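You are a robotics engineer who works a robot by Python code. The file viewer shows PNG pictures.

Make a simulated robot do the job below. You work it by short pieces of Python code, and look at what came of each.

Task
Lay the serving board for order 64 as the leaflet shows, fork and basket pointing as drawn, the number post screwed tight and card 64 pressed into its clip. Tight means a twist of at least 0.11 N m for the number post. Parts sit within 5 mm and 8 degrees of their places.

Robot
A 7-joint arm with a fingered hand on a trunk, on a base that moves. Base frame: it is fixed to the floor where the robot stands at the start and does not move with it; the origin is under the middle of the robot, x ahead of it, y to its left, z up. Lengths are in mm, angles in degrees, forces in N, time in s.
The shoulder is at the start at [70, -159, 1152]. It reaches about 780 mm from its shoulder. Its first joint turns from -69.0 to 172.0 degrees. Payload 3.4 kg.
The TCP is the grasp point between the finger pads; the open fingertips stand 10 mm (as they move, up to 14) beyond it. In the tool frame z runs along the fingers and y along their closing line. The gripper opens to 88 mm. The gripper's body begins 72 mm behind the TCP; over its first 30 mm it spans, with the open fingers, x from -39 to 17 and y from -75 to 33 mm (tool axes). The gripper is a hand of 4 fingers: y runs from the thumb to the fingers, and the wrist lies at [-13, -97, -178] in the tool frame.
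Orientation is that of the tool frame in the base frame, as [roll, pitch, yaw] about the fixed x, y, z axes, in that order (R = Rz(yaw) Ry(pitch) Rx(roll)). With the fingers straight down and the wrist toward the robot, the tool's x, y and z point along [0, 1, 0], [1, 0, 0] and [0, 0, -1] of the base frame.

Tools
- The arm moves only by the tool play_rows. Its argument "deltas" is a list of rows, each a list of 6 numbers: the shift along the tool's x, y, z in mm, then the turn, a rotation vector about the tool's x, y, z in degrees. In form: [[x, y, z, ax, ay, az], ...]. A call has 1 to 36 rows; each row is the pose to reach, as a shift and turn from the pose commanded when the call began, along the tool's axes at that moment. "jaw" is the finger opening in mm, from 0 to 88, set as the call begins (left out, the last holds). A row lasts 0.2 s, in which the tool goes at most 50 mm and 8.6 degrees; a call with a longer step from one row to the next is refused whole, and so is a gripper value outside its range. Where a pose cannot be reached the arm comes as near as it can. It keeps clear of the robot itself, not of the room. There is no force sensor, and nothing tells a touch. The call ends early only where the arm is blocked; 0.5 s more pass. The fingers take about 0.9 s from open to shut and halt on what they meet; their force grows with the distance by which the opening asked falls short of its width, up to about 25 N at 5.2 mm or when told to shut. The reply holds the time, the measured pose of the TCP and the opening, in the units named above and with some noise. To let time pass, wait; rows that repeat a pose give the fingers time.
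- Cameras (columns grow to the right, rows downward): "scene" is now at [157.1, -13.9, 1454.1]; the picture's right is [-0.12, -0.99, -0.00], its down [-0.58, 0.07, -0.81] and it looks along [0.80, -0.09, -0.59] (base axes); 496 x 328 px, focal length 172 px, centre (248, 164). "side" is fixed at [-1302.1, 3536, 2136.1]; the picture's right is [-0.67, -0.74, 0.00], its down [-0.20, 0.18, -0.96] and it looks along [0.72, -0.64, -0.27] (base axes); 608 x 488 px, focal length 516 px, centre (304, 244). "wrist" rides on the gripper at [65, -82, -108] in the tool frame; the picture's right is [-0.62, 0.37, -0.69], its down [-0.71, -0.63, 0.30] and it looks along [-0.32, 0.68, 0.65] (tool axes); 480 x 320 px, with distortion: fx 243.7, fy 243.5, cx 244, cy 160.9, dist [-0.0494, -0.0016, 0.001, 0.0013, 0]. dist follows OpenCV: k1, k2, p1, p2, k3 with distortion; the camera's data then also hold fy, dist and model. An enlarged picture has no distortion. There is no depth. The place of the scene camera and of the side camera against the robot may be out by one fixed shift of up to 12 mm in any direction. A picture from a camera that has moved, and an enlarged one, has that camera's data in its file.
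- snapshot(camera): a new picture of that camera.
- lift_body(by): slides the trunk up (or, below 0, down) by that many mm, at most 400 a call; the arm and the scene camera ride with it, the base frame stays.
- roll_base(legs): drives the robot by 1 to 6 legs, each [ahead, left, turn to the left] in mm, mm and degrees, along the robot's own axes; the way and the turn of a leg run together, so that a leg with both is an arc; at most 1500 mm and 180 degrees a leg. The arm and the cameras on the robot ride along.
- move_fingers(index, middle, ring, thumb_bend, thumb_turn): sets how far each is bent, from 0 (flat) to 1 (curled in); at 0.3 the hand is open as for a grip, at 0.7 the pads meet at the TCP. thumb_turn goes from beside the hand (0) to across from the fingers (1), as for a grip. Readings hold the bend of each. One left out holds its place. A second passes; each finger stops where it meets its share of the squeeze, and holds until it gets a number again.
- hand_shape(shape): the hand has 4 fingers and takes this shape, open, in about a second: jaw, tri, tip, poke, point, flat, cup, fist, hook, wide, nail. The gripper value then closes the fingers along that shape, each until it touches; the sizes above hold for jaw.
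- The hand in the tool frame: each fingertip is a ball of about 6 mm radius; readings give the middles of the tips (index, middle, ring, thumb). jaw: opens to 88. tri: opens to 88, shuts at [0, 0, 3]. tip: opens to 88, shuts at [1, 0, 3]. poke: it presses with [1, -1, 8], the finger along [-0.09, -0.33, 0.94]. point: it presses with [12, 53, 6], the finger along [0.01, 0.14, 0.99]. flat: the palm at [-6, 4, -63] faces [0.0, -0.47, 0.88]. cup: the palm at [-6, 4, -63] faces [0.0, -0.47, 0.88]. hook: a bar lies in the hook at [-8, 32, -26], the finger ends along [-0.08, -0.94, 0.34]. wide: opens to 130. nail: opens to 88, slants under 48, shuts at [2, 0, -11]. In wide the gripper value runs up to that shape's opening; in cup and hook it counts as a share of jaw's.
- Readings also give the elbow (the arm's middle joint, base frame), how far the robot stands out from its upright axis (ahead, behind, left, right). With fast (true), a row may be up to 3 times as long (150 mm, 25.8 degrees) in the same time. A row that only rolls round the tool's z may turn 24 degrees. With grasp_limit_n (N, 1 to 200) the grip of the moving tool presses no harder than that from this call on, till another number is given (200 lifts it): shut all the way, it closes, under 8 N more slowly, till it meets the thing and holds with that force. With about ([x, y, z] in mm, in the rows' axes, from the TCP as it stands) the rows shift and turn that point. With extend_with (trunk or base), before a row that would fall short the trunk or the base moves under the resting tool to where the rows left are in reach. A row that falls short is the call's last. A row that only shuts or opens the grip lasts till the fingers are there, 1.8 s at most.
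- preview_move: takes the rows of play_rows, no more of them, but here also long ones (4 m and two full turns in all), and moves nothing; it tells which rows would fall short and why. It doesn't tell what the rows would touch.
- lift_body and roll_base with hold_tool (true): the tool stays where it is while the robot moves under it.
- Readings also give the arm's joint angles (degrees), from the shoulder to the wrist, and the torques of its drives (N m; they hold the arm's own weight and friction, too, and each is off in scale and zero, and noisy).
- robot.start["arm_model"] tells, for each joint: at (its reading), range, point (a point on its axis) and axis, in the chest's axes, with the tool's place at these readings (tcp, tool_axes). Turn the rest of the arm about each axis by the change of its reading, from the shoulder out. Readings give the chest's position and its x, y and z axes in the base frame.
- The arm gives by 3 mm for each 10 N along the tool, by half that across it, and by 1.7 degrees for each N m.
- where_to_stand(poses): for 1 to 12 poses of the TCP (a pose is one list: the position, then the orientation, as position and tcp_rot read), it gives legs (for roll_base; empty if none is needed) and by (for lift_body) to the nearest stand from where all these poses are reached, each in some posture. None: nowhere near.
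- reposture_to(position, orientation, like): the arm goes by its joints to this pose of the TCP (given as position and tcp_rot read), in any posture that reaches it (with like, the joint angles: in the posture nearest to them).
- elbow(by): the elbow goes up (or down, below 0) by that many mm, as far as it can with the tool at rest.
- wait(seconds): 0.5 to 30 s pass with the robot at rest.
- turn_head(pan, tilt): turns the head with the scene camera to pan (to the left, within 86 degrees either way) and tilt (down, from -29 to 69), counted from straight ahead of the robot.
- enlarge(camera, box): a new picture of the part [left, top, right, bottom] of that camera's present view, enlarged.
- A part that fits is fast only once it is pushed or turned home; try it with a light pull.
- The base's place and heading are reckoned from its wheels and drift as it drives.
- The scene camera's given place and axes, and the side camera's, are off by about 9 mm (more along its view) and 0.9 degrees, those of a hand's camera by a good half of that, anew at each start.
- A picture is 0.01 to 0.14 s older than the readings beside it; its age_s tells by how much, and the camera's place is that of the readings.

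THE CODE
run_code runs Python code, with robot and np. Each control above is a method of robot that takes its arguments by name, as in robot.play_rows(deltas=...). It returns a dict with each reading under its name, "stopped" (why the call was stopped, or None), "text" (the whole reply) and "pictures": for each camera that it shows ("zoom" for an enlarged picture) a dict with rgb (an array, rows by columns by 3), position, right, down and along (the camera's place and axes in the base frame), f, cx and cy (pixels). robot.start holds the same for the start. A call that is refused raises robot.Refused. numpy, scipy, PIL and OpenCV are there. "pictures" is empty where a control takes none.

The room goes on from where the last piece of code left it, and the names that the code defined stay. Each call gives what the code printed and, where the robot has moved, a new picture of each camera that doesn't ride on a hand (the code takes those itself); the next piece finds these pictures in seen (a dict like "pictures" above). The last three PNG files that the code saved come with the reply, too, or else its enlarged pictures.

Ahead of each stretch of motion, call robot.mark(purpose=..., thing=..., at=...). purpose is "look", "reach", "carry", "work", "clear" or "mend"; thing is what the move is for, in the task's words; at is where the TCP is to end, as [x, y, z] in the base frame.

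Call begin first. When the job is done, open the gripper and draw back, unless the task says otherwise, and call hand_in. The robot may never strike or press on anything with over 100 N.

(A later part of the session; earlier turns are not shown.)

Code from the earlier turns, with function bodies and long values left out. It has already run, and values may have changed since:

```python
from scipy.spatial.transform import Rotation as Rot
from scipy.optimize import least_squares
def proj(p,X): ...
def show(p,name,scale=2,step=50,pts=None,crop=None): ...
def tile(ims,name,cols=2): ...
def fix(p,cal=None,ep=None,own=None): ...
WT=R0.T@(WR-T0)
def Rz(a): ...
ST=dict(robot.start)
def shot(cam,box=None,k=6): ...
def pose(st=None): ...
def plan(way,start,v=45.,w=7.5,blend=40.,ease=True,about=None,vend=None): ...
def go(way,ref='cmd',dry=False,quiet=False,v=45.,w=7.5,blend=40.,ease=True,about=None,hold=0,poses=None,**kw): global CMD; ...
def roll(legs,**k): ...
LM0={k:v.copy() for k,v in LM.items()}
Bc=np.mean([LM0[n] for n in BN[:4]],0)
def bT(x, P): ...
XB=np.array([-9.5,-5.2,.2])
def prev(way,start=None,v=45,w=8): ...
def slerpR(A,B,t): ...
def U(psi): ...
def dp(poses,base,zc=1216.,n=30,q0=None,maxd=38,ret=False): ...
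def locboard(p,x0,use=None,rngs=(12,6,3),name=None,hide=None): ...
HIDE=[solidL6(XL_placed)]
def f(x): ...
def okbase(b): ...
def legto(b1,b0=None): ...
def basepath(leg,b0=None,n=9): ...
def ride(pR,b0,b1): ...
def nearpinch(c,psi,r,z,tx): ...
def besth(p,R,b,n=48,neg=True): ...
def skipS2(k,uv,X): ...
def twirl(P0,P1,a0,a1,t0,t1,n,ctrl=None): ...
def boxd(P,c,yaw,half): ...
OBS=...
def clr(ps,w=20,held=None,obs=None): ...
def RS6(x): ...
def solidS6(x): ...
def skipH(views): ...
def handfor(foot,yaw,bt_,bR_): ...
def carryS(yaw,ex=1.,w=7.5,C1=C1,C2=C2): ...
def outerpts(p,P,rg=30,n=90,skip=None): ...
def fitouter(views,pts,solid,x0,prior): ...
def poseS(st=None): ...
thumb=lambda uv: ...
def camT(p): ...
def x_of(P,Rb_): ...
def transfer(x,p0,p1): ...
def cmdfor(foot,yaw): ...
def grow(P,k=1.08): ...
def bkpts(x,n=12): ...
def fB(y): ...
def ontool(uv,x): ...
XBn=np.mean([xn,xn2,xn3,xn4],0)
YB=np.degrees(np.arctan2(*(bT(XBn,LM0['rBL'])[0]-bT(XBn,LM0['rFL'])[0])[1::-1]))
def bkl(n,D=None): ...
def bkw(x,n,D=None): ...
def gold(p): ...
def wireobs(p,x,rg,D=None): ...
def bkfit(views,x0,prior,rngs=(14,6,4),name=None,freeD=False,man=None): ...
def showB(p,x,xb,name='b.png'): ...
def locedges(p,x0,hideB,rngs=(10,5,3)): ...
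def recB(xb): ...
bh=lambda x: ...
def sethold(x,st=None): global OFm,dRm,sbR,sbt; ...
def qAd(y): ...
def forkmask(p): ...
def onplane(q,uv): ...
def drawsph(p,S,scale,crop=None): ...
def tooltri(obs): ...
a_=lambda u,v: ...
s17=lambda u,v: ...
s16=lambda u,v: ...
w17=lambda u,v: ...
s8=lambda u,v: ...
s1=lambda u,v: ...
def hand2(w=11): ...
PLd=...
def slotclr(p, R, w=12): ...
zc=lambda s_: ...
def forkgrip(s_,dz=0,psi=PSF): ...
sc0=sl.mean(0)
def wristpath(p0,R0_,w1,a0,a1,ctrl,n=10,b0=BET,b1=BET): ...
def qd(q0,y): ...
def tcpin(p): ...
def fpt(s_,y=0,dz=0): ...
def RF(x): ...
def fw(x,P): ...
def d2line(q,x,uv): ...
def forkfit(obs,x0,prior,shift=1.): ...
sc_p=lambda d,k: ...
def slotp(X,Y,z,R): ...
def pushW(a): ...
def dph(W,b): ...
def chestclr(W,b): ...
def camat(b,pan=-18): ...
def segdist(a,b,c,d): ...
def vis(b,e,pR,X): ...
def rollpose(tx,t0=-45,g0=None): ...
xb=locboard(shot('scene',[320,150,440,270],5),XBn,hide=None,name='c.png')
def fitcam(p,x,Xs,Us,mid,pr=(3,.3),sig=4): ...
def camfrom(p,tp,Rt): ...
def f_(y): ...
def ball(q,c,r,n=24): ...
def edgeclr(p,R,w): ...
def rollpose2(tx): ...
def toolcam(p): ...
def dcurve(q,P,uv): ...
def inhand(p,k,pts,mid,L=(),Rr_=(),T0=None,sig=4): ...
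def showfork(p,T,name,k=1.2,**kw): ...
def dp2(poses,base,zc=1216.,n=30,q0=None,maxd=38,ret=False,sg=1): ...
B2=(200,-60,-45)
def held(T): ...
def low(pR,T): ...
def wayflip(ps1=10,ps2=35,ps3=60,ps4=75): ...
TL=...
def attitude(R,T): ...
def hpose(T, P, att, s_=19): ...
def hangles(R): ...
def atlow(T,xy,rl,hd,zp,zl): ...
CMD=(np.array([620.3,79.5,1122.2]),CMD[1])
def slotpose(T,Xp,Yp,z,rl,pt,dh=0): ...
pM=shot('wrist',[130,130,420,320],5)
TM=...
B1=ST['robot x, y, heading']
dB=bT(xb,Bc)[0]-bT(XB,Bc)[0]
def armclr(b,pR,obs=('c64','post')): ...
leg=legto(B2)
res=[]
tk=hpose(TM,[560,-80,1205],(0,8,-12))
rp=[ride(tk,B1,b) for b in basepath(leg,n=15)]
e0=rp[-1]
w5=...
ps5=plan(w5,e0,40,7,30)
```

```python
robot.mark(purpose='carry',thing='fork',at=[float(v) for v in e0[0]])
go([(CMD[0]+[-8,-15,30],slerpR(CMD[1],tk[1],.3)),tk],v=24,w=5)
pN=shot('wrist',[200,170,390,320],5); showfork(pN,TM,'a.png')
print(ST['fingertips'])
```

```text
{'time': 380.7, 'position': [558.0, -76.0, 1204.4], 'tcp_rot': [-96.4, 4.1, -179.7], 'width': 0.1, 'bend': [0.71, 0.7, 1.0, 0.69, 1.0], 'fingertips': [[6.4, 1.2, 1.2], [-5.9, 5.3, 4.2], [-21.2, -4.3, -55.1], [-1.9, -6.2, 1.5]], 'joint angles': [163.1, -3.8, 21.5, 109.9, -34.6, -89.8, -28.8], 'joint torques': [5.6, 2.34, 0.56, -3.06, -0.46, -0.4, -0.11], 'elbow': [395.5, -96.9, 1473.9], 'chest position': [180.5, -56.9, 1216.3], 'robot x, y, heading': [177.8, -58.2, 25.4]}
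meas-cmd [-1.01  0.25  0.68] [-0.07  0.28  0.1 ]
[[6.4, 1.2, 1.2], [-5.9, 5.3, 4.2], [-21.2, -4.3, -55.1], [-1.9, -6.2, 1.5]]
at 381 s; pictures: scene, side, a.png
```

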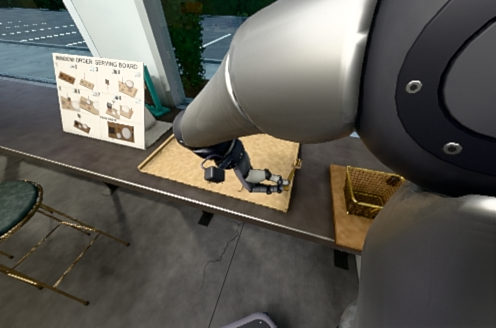

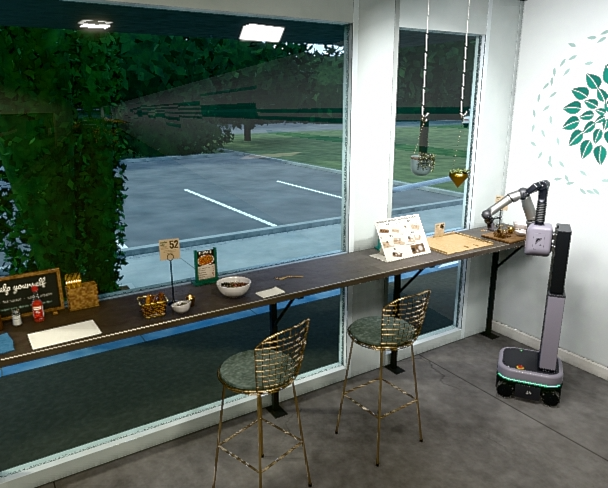

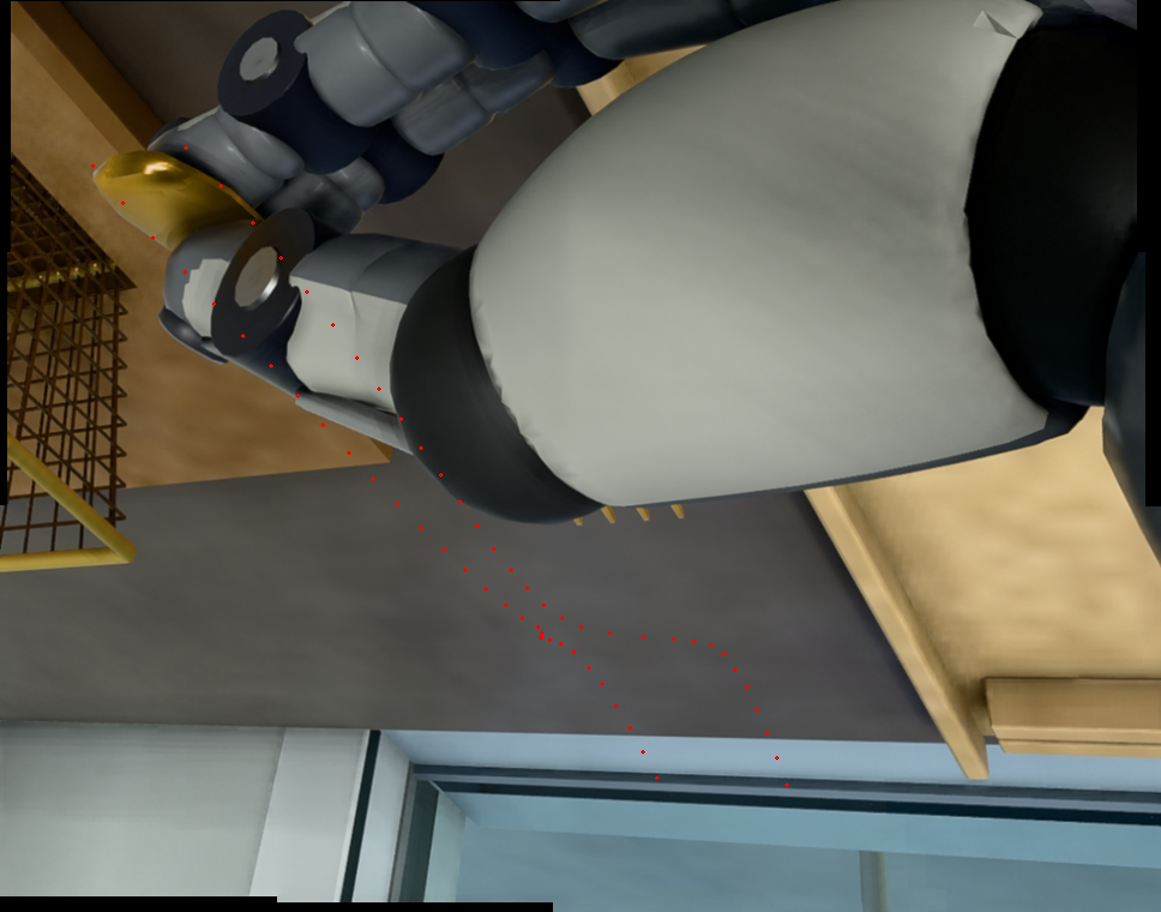

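```python
Tg=(Rot.from_euler('z',-17,degrees=True).as_matrix()@TM[0],None); Tg=(Tg[0],TM[0]@fpt(19)+TM[1]-Tg[0]@fpt(19))
TN=inhand(pN,1.2,{'end':(112,162),'t1':(681,517),'t2':(646,519),'t3':(612,522),'t4':(579,525)},[(150,186),(205,220)],T0=Tg)
print(low(CMD,TN),attitude(CMD[1],TN))
pNs=shot('scene',[230,135,320,210],6); show(pNs,'b.png',2.5,100,pts=proj(fix(pNs),held(TN)[::4]@pose()[1].T+pose()[0]))
pN2=shot('wrist',[200,130,320,250],6); show(pN2,'a.png',1.6,0)
```

```text
d [ 2.16  0.19 -0.86  2.37  5.88  1.45] sd [0.7  0.7  1.08 2.87 1.3  0.93] res [ 0.4 -0.3  0.2 -0.1  0.2  0.1 -0.   0.  -0.2 -0.  -0.1  1.3  0.2  1.1  0.  -0.2  0.1  0.3  0.1]
s=0,19,92,148,190 in tool [[  17.75   -8.2    -3.57]
 [   1.08   -1.43    2.74]
 [ -63.67   23.19   26.88]
 [-106.43   54.95   46.39]
 [-147.01   62.93   59.8 ]] 
face normal [-0.47 -0.88 -0.07]
[ 711.91 -117.16 1144.97] [ -5.5  23.3 -18. ]
at 381 s; pictures: b.png, a.png
```

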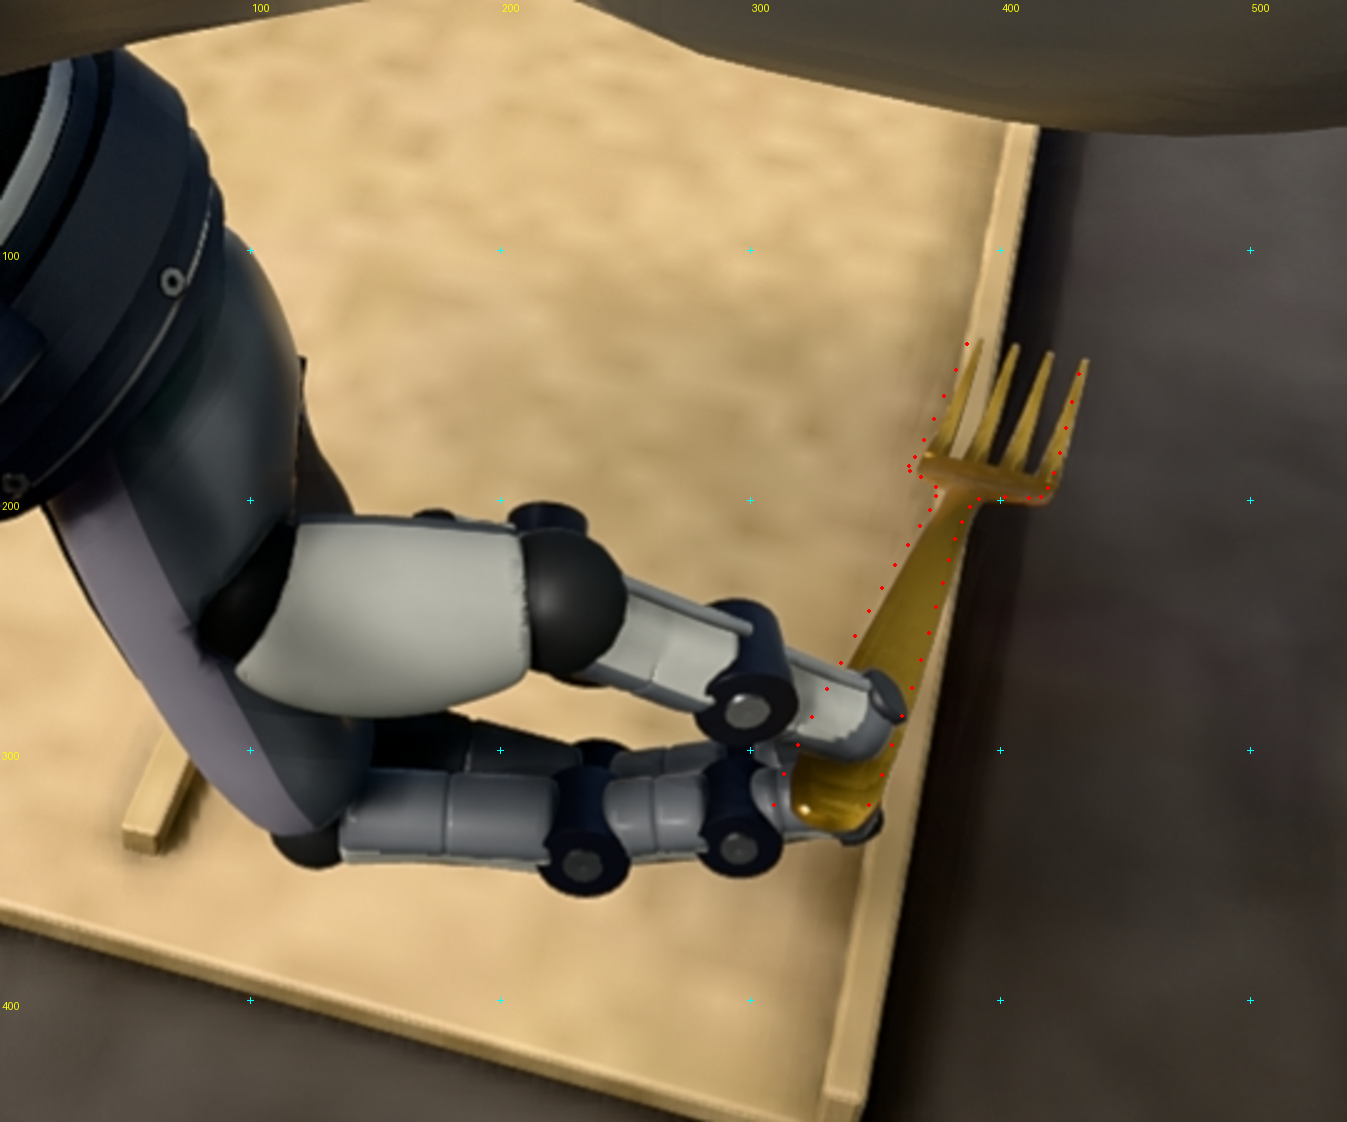

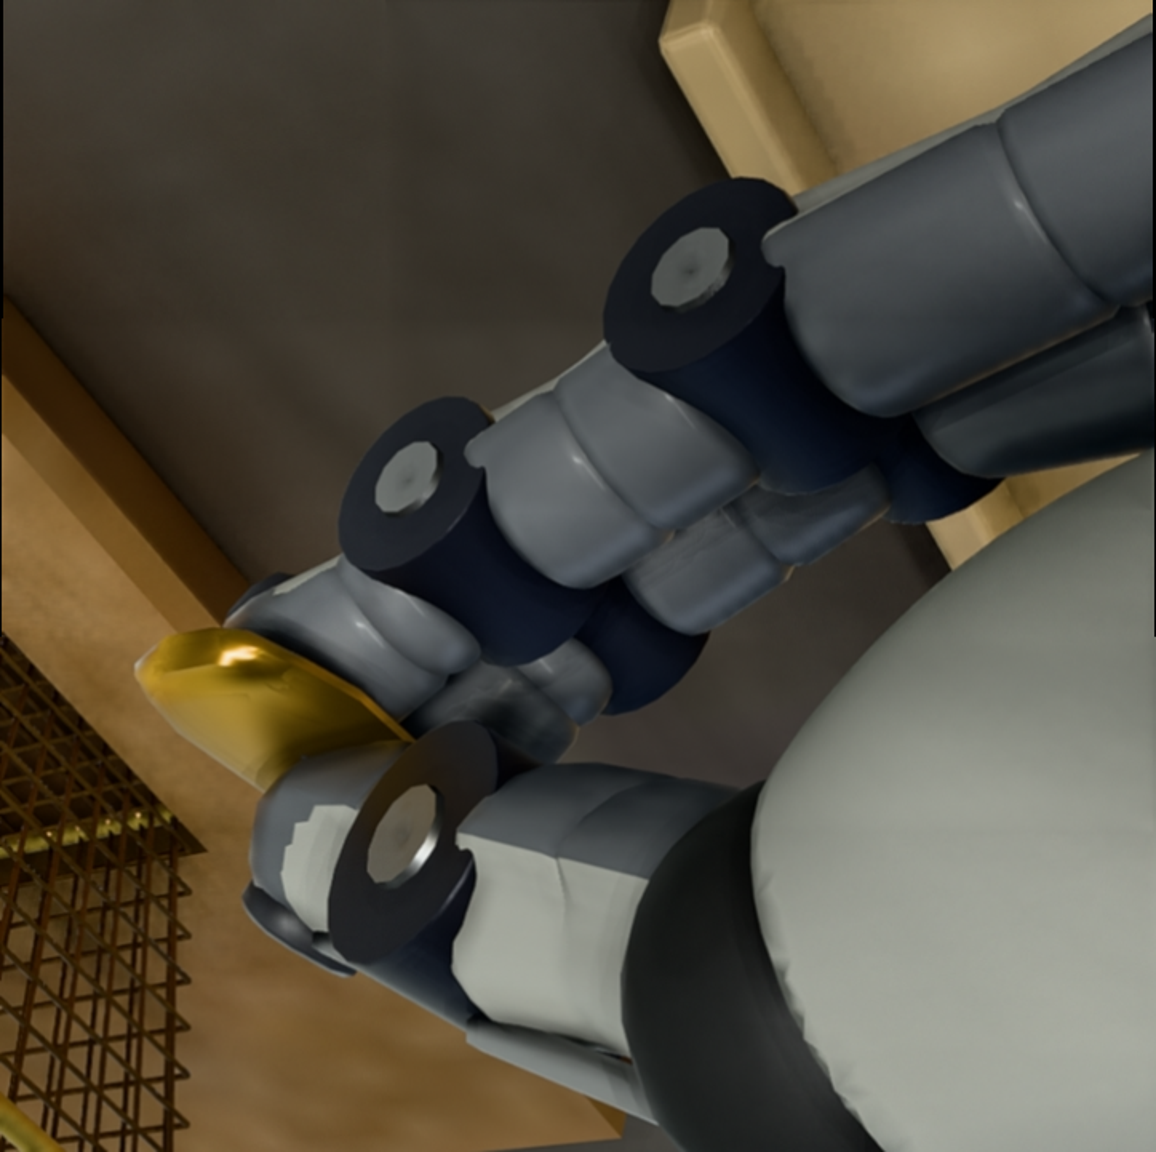

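```python
Pn=(TN[0]@fpt(19)+TN[1])@CMD[1].T+CMD[0]
tk=hpose(TN,[562,-86,1230],(-1,16,-16)); print(Pn,hangles(tk[1]),besth(*tk,B1)[:2],low(tk,TN))
rp=[ride(tk,B1,b) for b in basepath(leg,n=15)]; print(clr(rp,3,held(TN),obs=['c64','post','bask','large','small','cup'])); e0=rp[-1]
r=go([tk],v=9,w=3,dry=True); assert 'every row is in reach' in r['text']
go([tk],v=9,w=3)
pO=shot('wrist',[200,170,390,320],5); showfork(pO,TN,'a.png')
pOs=shot('scene',[230,120,320,200],6); show(pOs,'b.png',2,100,pts=proj(fix(pOs),held(TN)[::4]@pose()[1].T+pose()[0]))
```

```text
[ 557.85  -79.14 1204.74] [-269.6   81.6  -12.6] (np.float64(9.990866492174817), array([ 156.55,   18.22,   38.74,  111.12,  -53.26, -105.01,   -9.8 ])) [ 709.17 -116.35 1190.19]
{'c64': (156, 12, 95, 6), 'post': (196, 11, 95, 6), 'bask': (55, 6, 43, 4), 'large': (163, 13, 54, 11), 'small': (90, 11, 68, 8), 'cup': (191, 10, 89, 7)}
5 rows; every row is in reach
fingertips at the last pose, as now bent (base frame): [[557.0, -85.0, 1227.0], [572.0, -86.0, 1226.0], [581.0, -29.0, 1246.0], [564.0, -86.0, 1236.0]]
{'time': 382.1, 'position': [563.9, -83.5, 1230.4], 'tcp_rot': [-98.2, 12.5, -179.2], 'width': 0.1, 'bend': [0.71, 0.71, 1.0, 0.69, 1.0], 'fingertips': [[6.3, 2.1, 2.9], [-7.8, 3.3, 3.3], [-21.2, -4.3, -55.1], [-0.6, -6.6, 2.3]], 'joint angles': [169.1, -2.8, 21.7, 111.8, -38.0, -88.4, -26.0], 'joint torques': [5.52, 3.28, 0.62, -3.16, -0.51, -0.21, 0.01], 'elbow': [373.0, -117.1, 1485.1], 'chest position': [181.0, -57.4, 1216.9], 'robot x, y, heading': [177.8, -58.2, 25.4]}
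meas-cmd [ 0.64 -0.43  1.15] [-0.19  0.09  0.34]
at 382 s; pictures: scene, side, a.png, b.png
```

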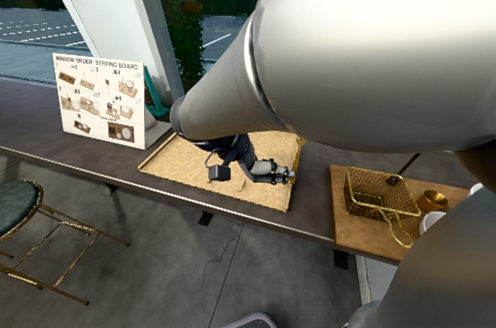

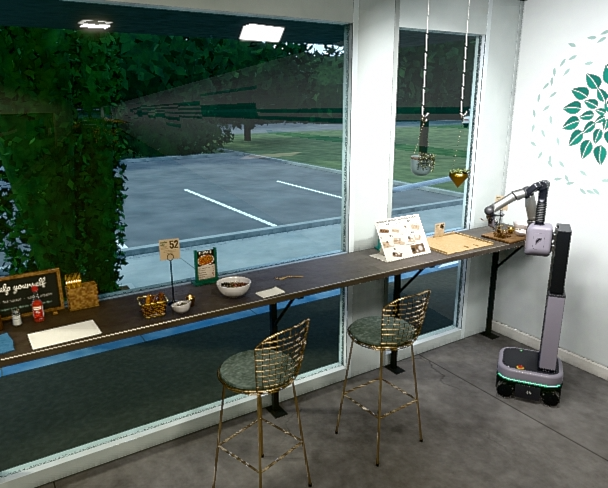

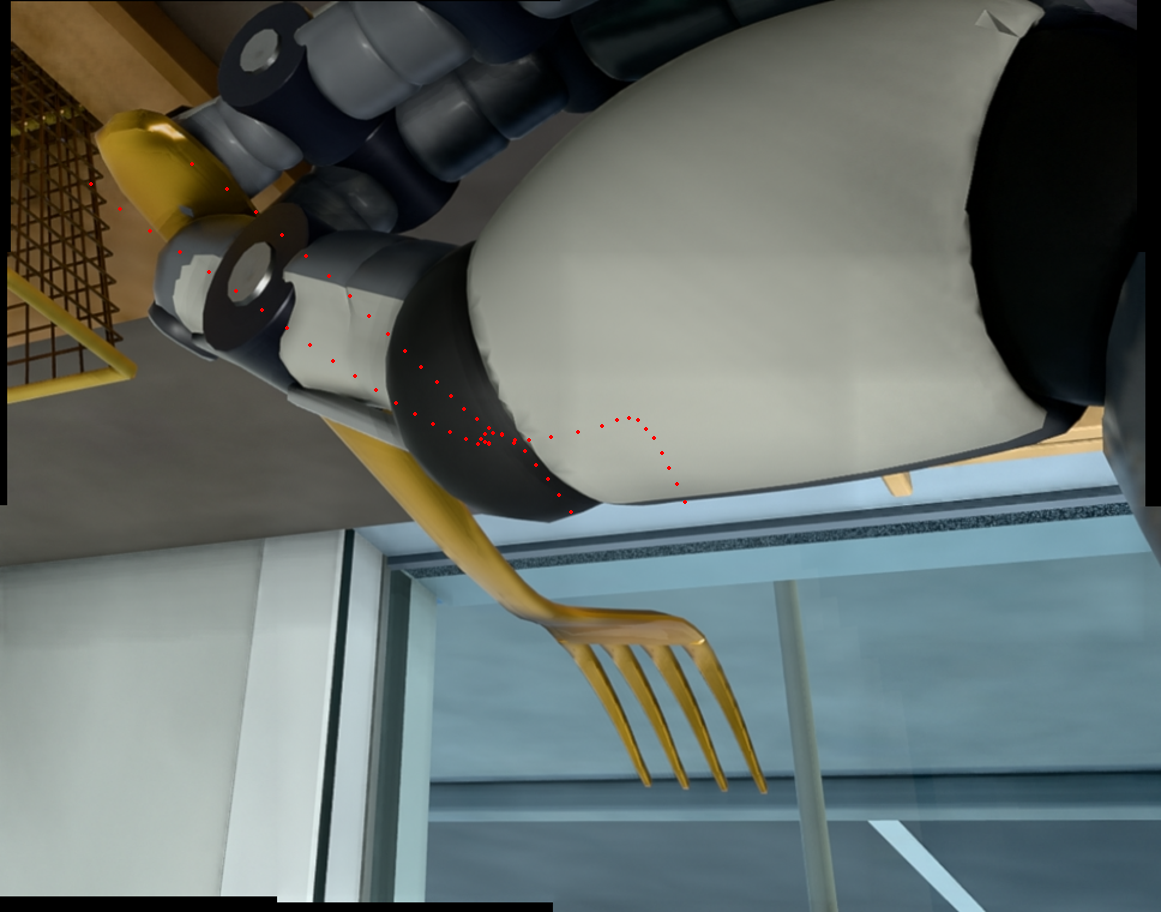

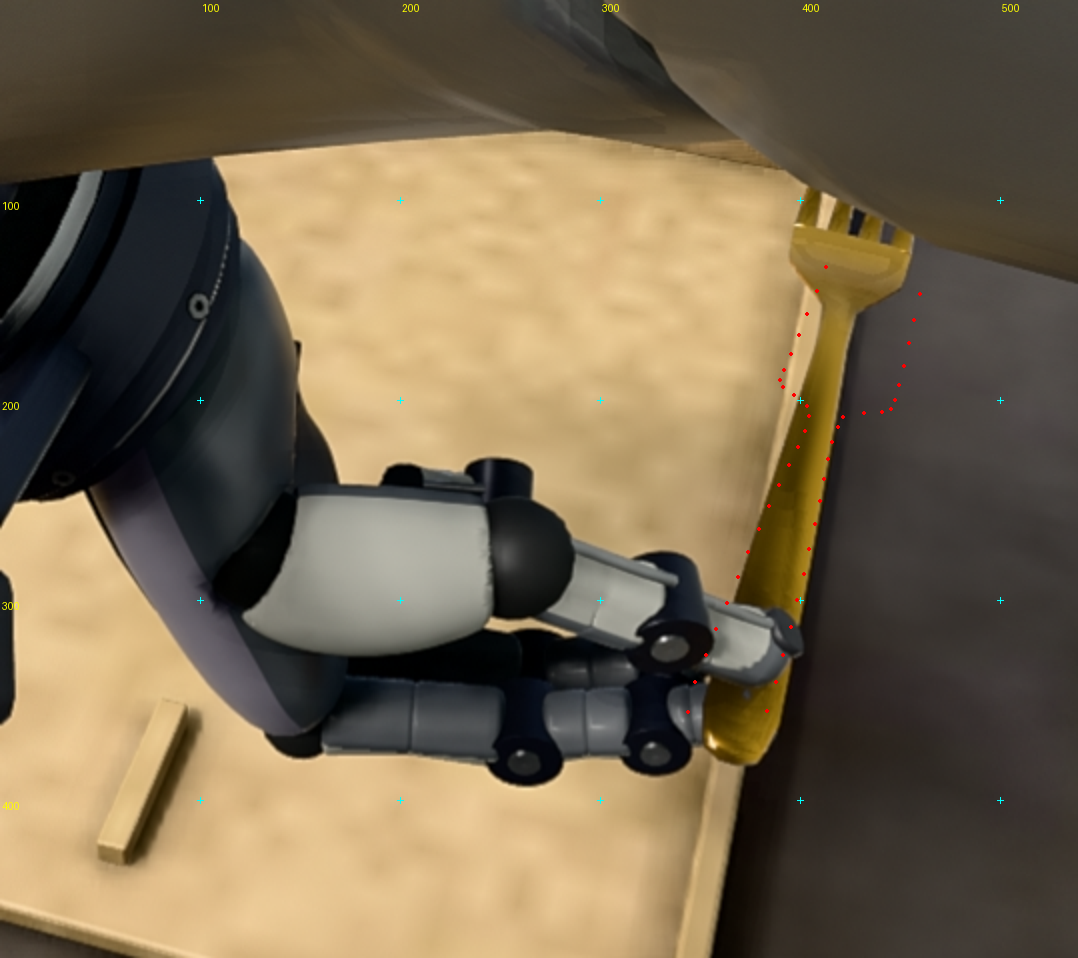

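```python
TO=inhand(pO,1.2,{'end':(116,120),'c1':(703,643),'c2':(560,642),'t1':(764,792),'t2':(724,790),'t3':(686,788),'t4':(648,785)},[(150,152),(205,205),(380,450),(440,530),(500,590),(540,614)],T0=TM)
print(low(CMD,TO),attitude(CMD[1],TO))
pO2=shot('wrist',[200,130,320,250],6); 
tile([show(p,None,1.2,0) for p in(pN2,pO2)],'a.png',2)
print(robot.snapshot(camera='wrist')['text'][:300])
```

```text
d [ 2.14  0.12 -0.47 -0.3   1.81 -0.26] sd [0.68 0.67 1.04 1.84 0.37 0.51] res [ 0.5  0.1  0.1 -0.1 -1.1 -0.8  0.2  0.7  0.1  0.4 -0.3  0.2 -0.4  0.2  0.6  2.4 -0.7 -1.5 -0.9 -0.2  0.1  1.1  0.  -0.1 -0.   0.1 -0. ]
s=0,19,92,148,190 in tool [[  19.36   -3.72   -1.73]
 [   1.06   -1.51    3.12]
 [ -69.58    5.49   21.66]
 [-120.57   25.11   36.89]
 [-162.75   22.28   47.07]] 
face normal [-0.22 -0.97 -0.07]
[ 685.08 -126.64 1225.16] [  4.1   1.  -12.9]
taken
at 382 s; pictures: a.png
```

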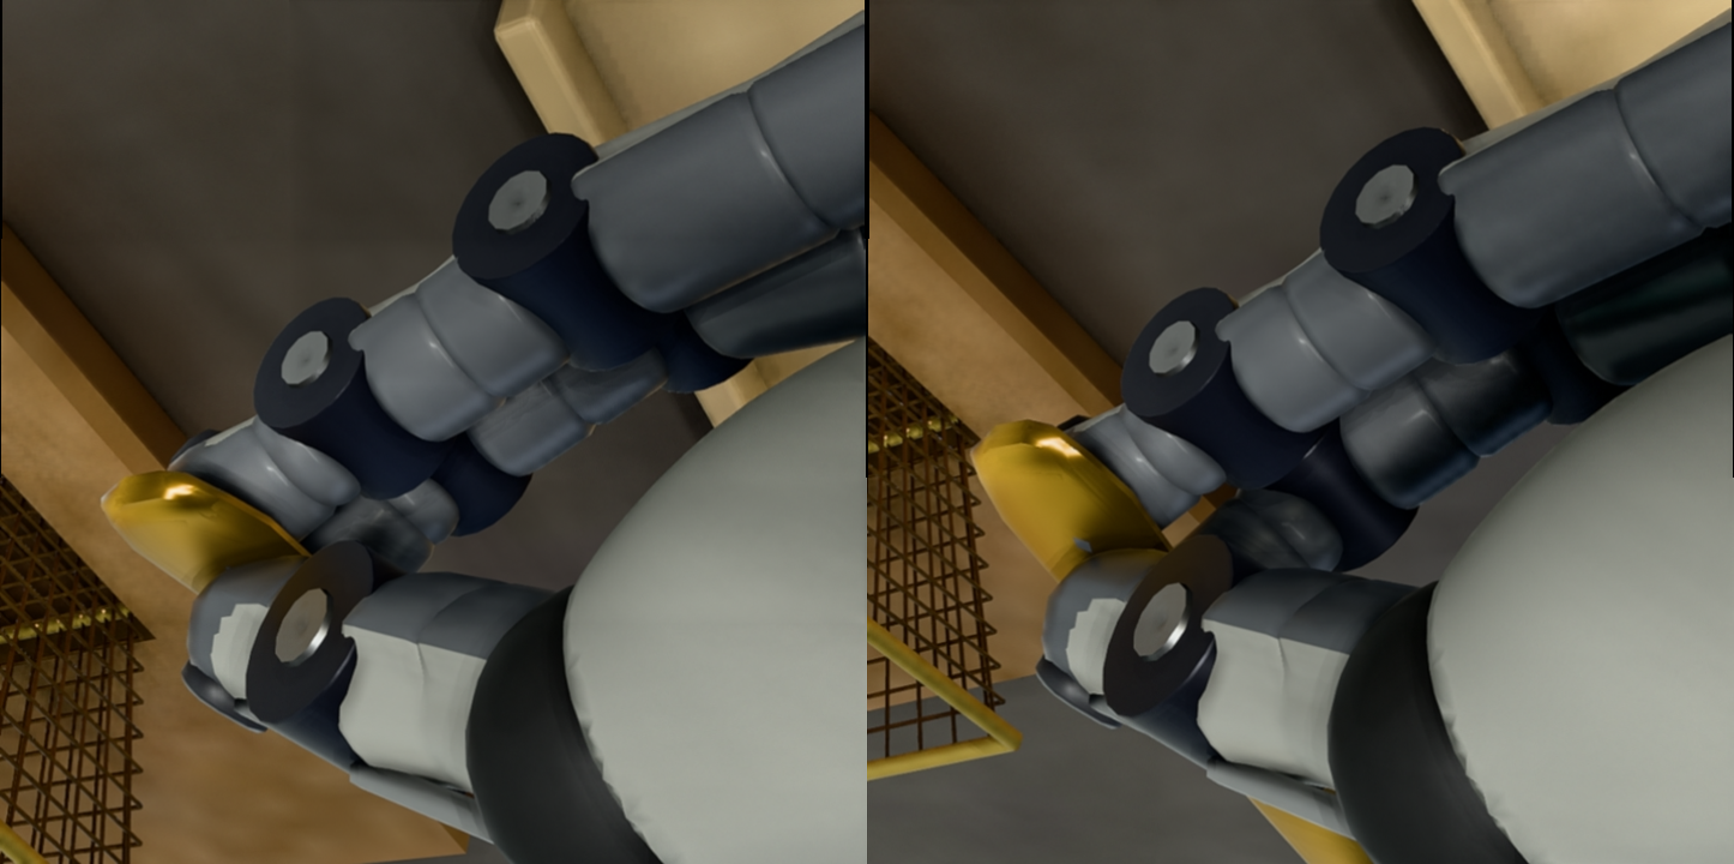

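```python
robot.mark(purpose='carry',thing='fork',at=[float(v) for v in e0[0]])
roll([legto(B2)])
pP=shot('wrist',[130,130,420,320],5); showfork(pP,TO,'a.png')
```

```text
{'time': 386.2, 'position': [292.0, -432.4, 1229.6], 'tcp_rot': [-98.2, 12.5, 108.3], 'width': 0.1, 'bend': [0.71, 0.71, 1.0, 0.69, 1.0], 'fingertips': [[6.3, 2.1, 2.9], [-7.8, 3.3, 3.3], [-21.2, -4.3, -55.1], [-0.6, -6.6, 2.3]], 'joint angles': [168.3, -0.6, 23.1, 111.8, -39.6, -89.9, -24.3], 'joint torques': [5.25, 1.91, 0.96, -3.37, -0.41, -0.28, -0.04], 'elbow': [203.2, -269.0, 1483.2], 'chest position': [201.7, -58.7, 1216.1], 'robot x, y, heading': [201.1, -56.2, -47.1]}
at 386 s; pictures: scene, side, a.png
```

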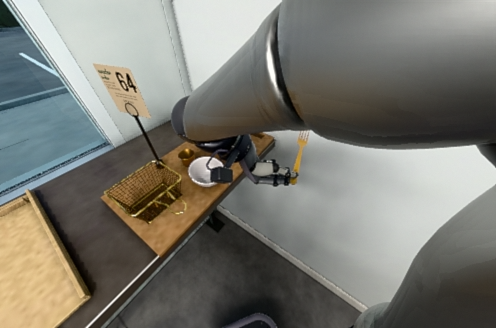

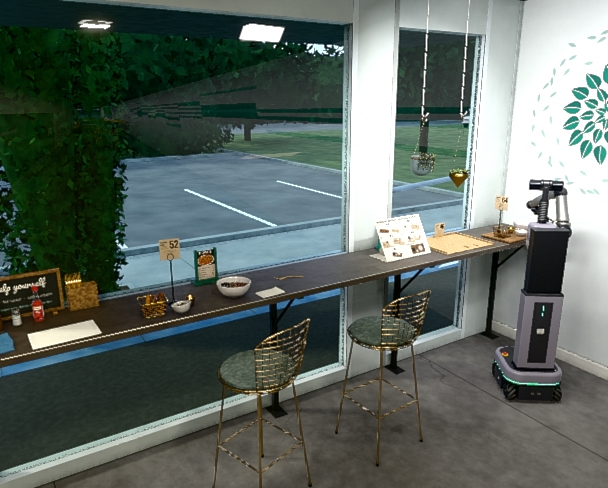

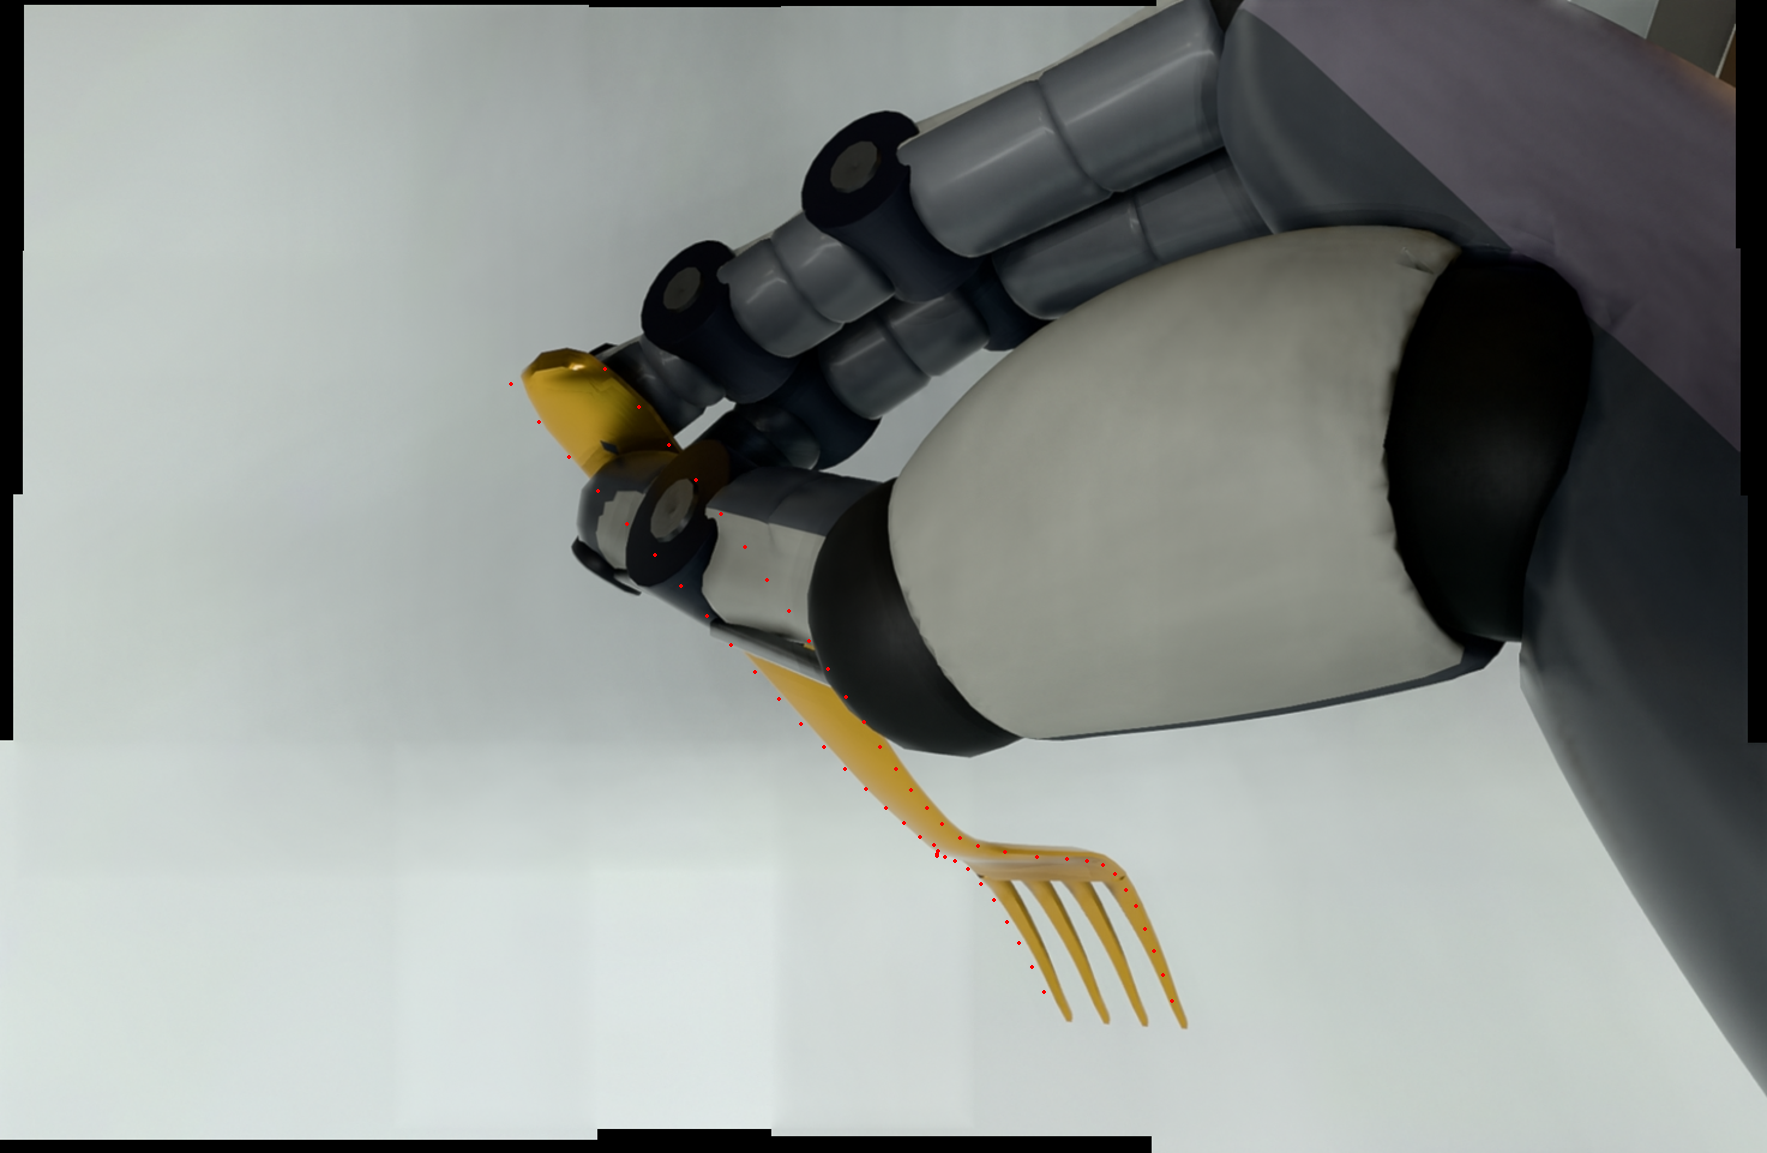

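```python
pQ=shot('scene',[85,55,300,270],5); B2=ST['robot x, y, heading']
print(globals().get('HIDE') and [h.shape for h in HIDE])
x2=locboard(pQ,xb,hide=HIDE,rngs=(20,12,6,3),name='a.png'); show(pQ,'b.png',1.3,100,pts=proj(fix(pQ),bT(x2,np.array([LM0[n] for n in('bFL','bBL','bFR','bBR','sFL','sFR','sBL','sBR','stud')]))))
```

```text
[(6240, 3)]
fit [-9.44 -6.32 -0.33] sd [0.35 0.19 0.13] n [54] med 0.68
at 386 s; pictures: a.png, b.png
```

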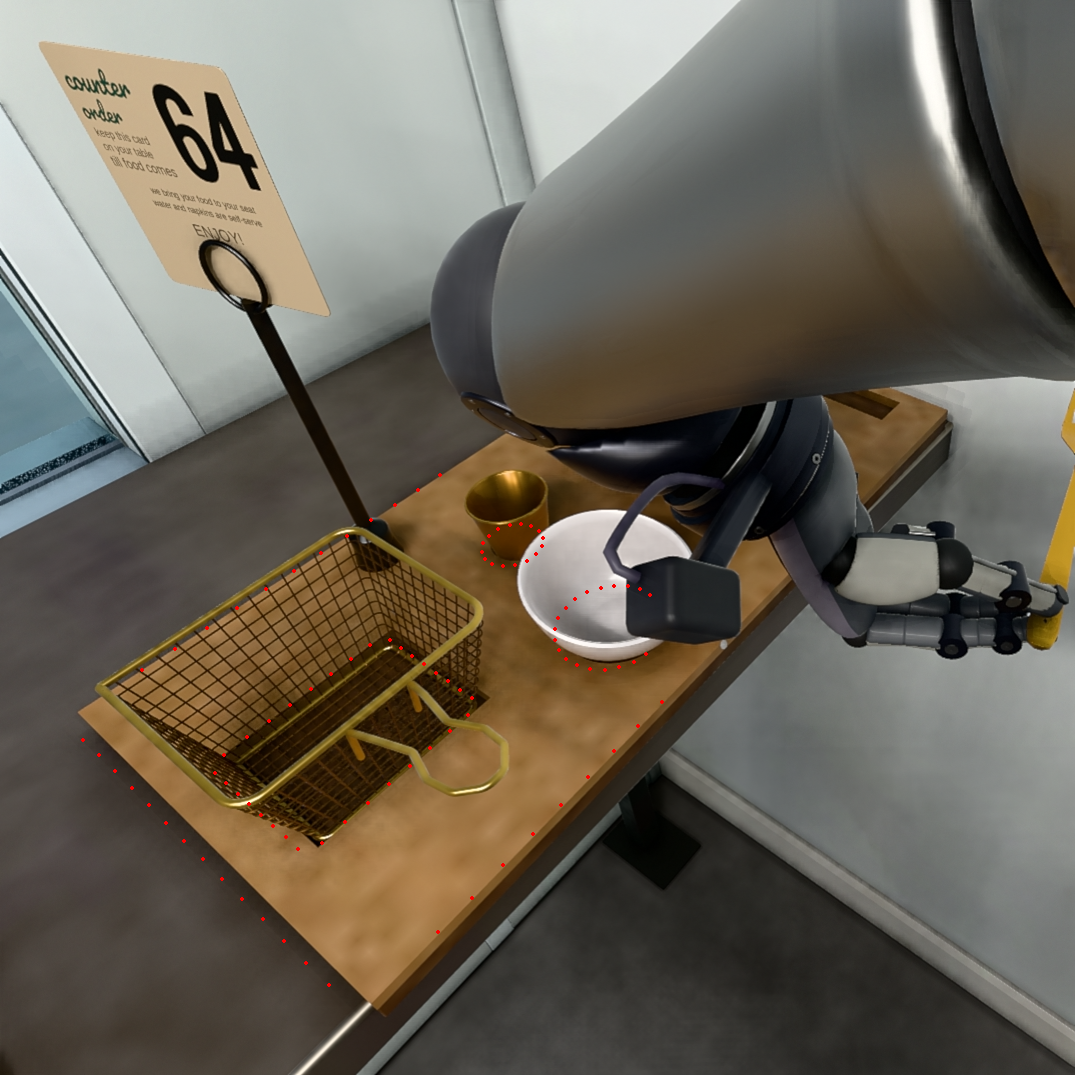

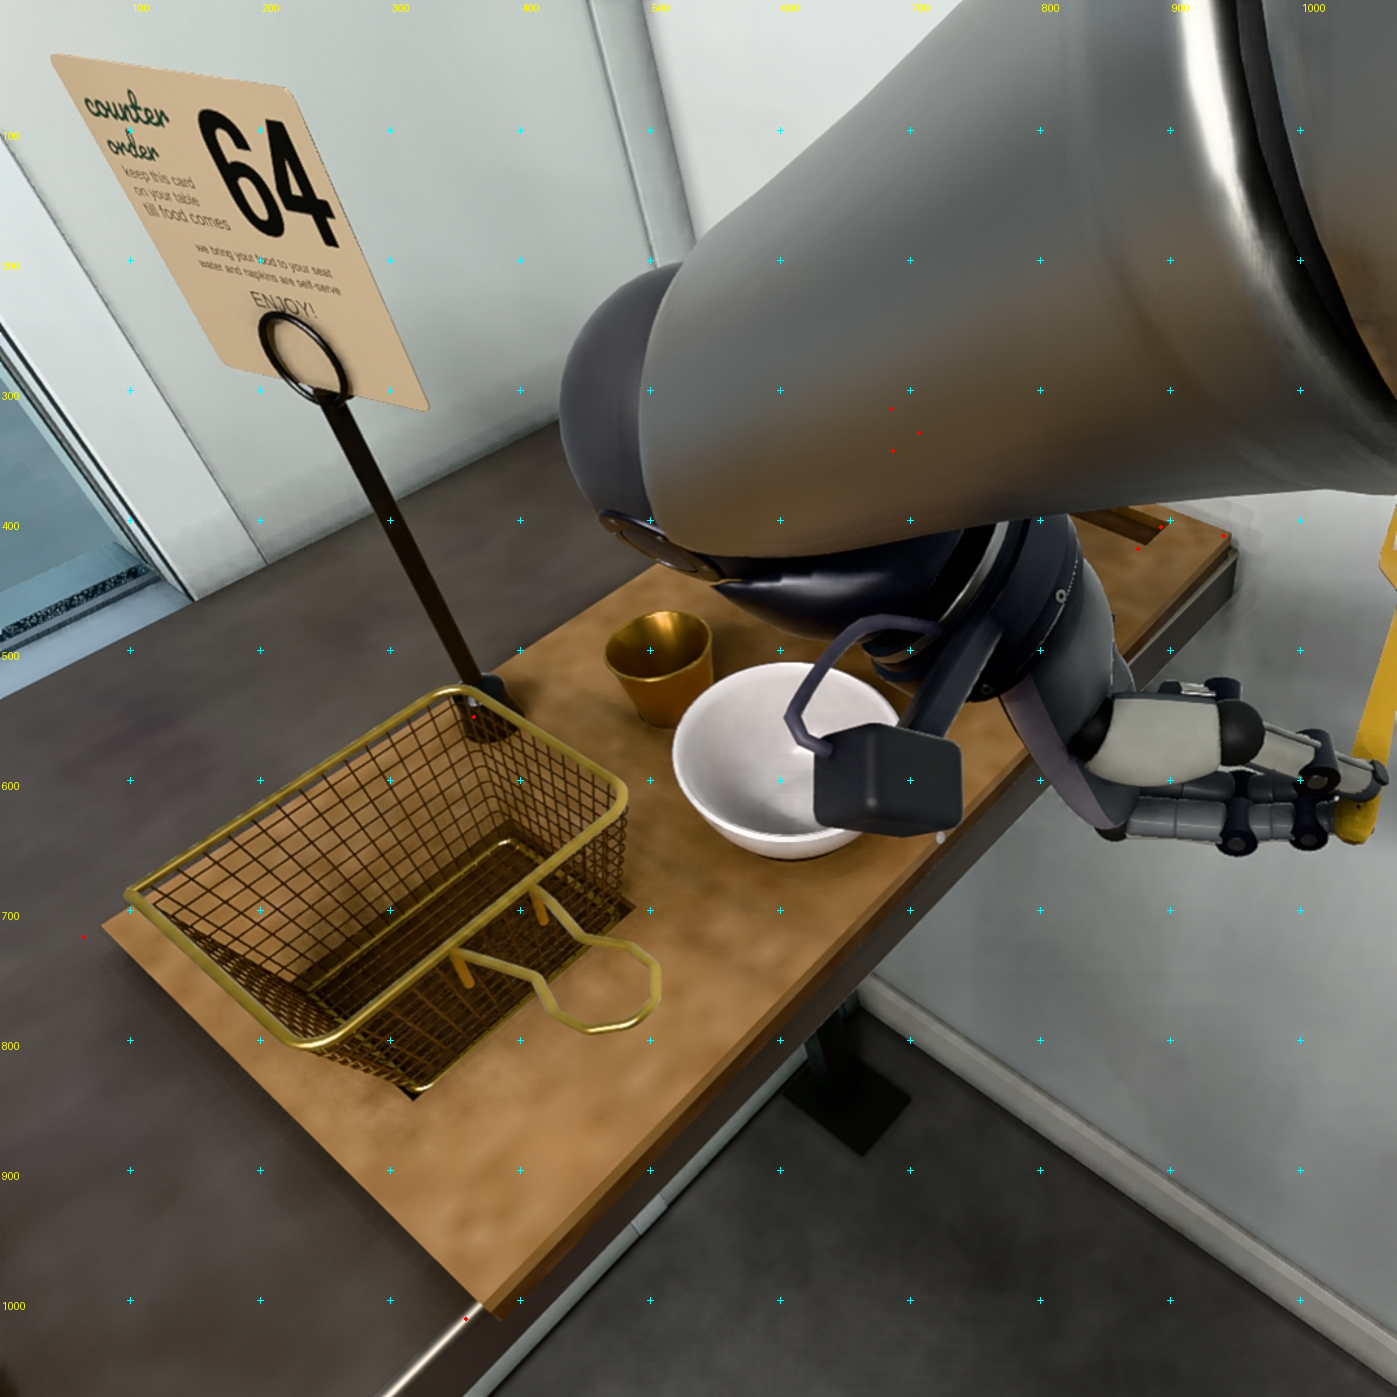

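```python
ob={'bBL':(102,925),'bFL':(487,1301),'bFR':(1231,535),'sFL':(1146,545),'sFR':(1170,524),'rFL':(413,1101),'rFR':(635,908)}
q=fix(pQ); s=least_squares(lambda x:(proj(q,bT(x,np.array([LM0[n] for n in ob])))-np.array(list(ob.values()))/1.3).ravel(),x2); print(s.x,s.fun.round(1)); x2=s.x
def slotframe(x):
    c=bT(x,np.array([LM0[n] for n in('sFL','sFR','sBL','sBR')])); a=(c[2]+c[3]-c[0]-c[1]); return c.mean(0),np.degrees(np.arctan2(a[1],a[0]))
print('old',sc0,YB,slotframe(XBn)); sc0,YB=slotframe(x2); print(sc0,YB)
for n in('bFL','bFR','bBR','large','sFL','sFR','sBL'): print(n,(bT(x2,LM0[n])[0]-sc0)@Rz(YB))
print('wall',(bT(x2,LM0['wallB'])[0]-sc0)@Rz(YB), attitude(CMD[1],TO),CMD[0],pose()[0])
```

```text
[-11.72 -12.86  -0.51] [ 0.2  0.8 -3.1  1.6  0.4 -2.1 -0.1  0.2 -0.5 -1.   1.5 -0.5  2.2 -1.5]
old [ 566.59 -747.28 1070.75] -8.37423794239272 (array([ 566.59, -747.28, 1070.75]), np.float64(-8.432198989957104))
[ 561.58 -750.9  1070.75] -9.116534769534663
bFL [-132.46  509.94   -0.01]
bFR [-134.28  -27.55   -0.  ]
bBR [133.96 -27.53  -0.  ]
large [  0.3  126.24  -0.  ]
sFL [-97.23  14.24   0.  ]
sFR [-97.27 -14.24   0.  ]
sBL [97.34 13.91 -0.01]
wall [342.52 -53.76 -21.23] [  4.1   1.  -85.4] [ 292.22 -431.66 1228.45] [ 292.  -432.4 1229.6]
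at 386 s; pictures: none, as the robot has not moved
```

```python
def toS(P): return (np.atleast_2d(P)-np.r_[sc0[:2],0])@Rz(YB)
def sclr(pR,T,w=3):
    S=hand2(w); P=toS(S[:,:3]@pR[1].T+pR[0]); H=toS(held(T)@pR[1].T+pR[0]); out=[]
    for P_,r_ in((P,S[:,3]),(H,1.3)):
        rz=np.c_[np.linalg.norm(P_[:,:2]-[.4,126.2],axis=1),P_[:,2]-1062.7]
        bowl=(np.linalg.norm(rz[:,None]-(PLd-[1.5,0])[None],axis=2).min(1)-1.5-r_).min(); wall=(P_[:,1]+44.5+.017*P_[:,0]-r_).min()
        brd=(np.hypot(np.maximum(-134.5-P_[:,0],0),np.maximum(P_[:,2]-1070.75,0))-r_).min(); out+=[round(bowl),round(wall),round(brd,1)]
    return out
w5=[slotpose(TO,-268,150,1200,3,3,-42),slotpose(TO,-218,50,1165,2,5,-14),slotpose(TO,-188,6,1135,1,6,-1),slotpose(TO,-172,0,1112,0,6,0)]
ps5=plan(w5,CMD,26,5,30); print(len(ps5))
for pR in ps5[::2]+[ps5[-1]]: print(toS(pR[0])[0].round(),sclr(pR,TO),sclr(pR,TN)[3:])
fin=slotpose(TO,-164,0,1069.6,0,1.8,0); print(hangles(fin[1]),sclr(fin,TO),sclr(fin,TO,16),besth(*fin,B2))
prev(w5+[fin]); print(clr(ps5,3,held(TO),obs=['c64','post','bask','small']))
```

```text
18
[-313.  265. 1227.] [189, 289, np.float64(170.1), 186, 137, np.float64(201.7)] [178, 140, np.float64(177.9)]
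[-299.  231. 1218.] [167, 256, np.float64(157.6), 149, 112, np.float64(172.3)] [140, 113, np.float64(142.7)]
[-284.  197. 1210.] [146, 223, np.float64(146.1), 117, 91, np.float64(147.2)] [107, 91, np.float64(112.4)]
[-270.  163. 1202.] [128, 191, np.float64(134.8), 90, 74, np.float64(127.3)] [79, 72, np.float64(89.6)]
[-254.  130. 1191.] [110, 158, np.float64(121.4), 65, 61, np.float64(111.2)] [56, 57, np.float64(73.7)]
[-237.   96. 1179.] [95, 126, np.float64(107.0), 44, 50, np.float64(96.4)] [41, 45, np.float64(59.9)]
[-220.   62. 1166.] [84, 92, np.float64(92.5), 28, 42, np.float64(82.1)] [37, 35, np.float64(45.3)]
[-201.   29. 1147.] [76, 59, np.float64(71.6), 16, 37, np.float64(61.7)] [40, 28, np.float64(24.5)]
[-177.    5. 1118.] [68, 36, np.float64(38.1), 25, 32, np.float64(31.5)] [55, 22, np.float64(-1.3)]
[-172.    3. 1111.] [65, 35, np.float64(29.7), 28, 30, np.float64(24.5)] [60, 21, np.float64(-1.3)]
[-264.9   85.5  -10.8] [61, 35, np.float64(6.6), 42, 31, np.float64(-1.3)] [61, 34, np.float64(6.6), 42, 31, np.float64(-1.3)] (np.float64(40.36492191748913), array([ 129.22,   37.18,   25.5 ,   97.81, -123.64,  -46.17,  -60.  ]), array([ 149.17, -465.62, 1342.23]))
12 every row is in reach
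fingertips at the last pose, as now bent (base frame): [[397.0, -725.0, 1066.0], [412.0, -723.0, 1067.0], [417.0, -665.0, 1081.0], [403.0, -724.0, 1075.0]]
{'c64': (181, 1, 338, 10), 'post': (229, 1, 338, 17), 'bask': (169, 5, 272, 2), 'small': (106, 17, 181, 7)}
at 386 s; pictures: scene, side
```

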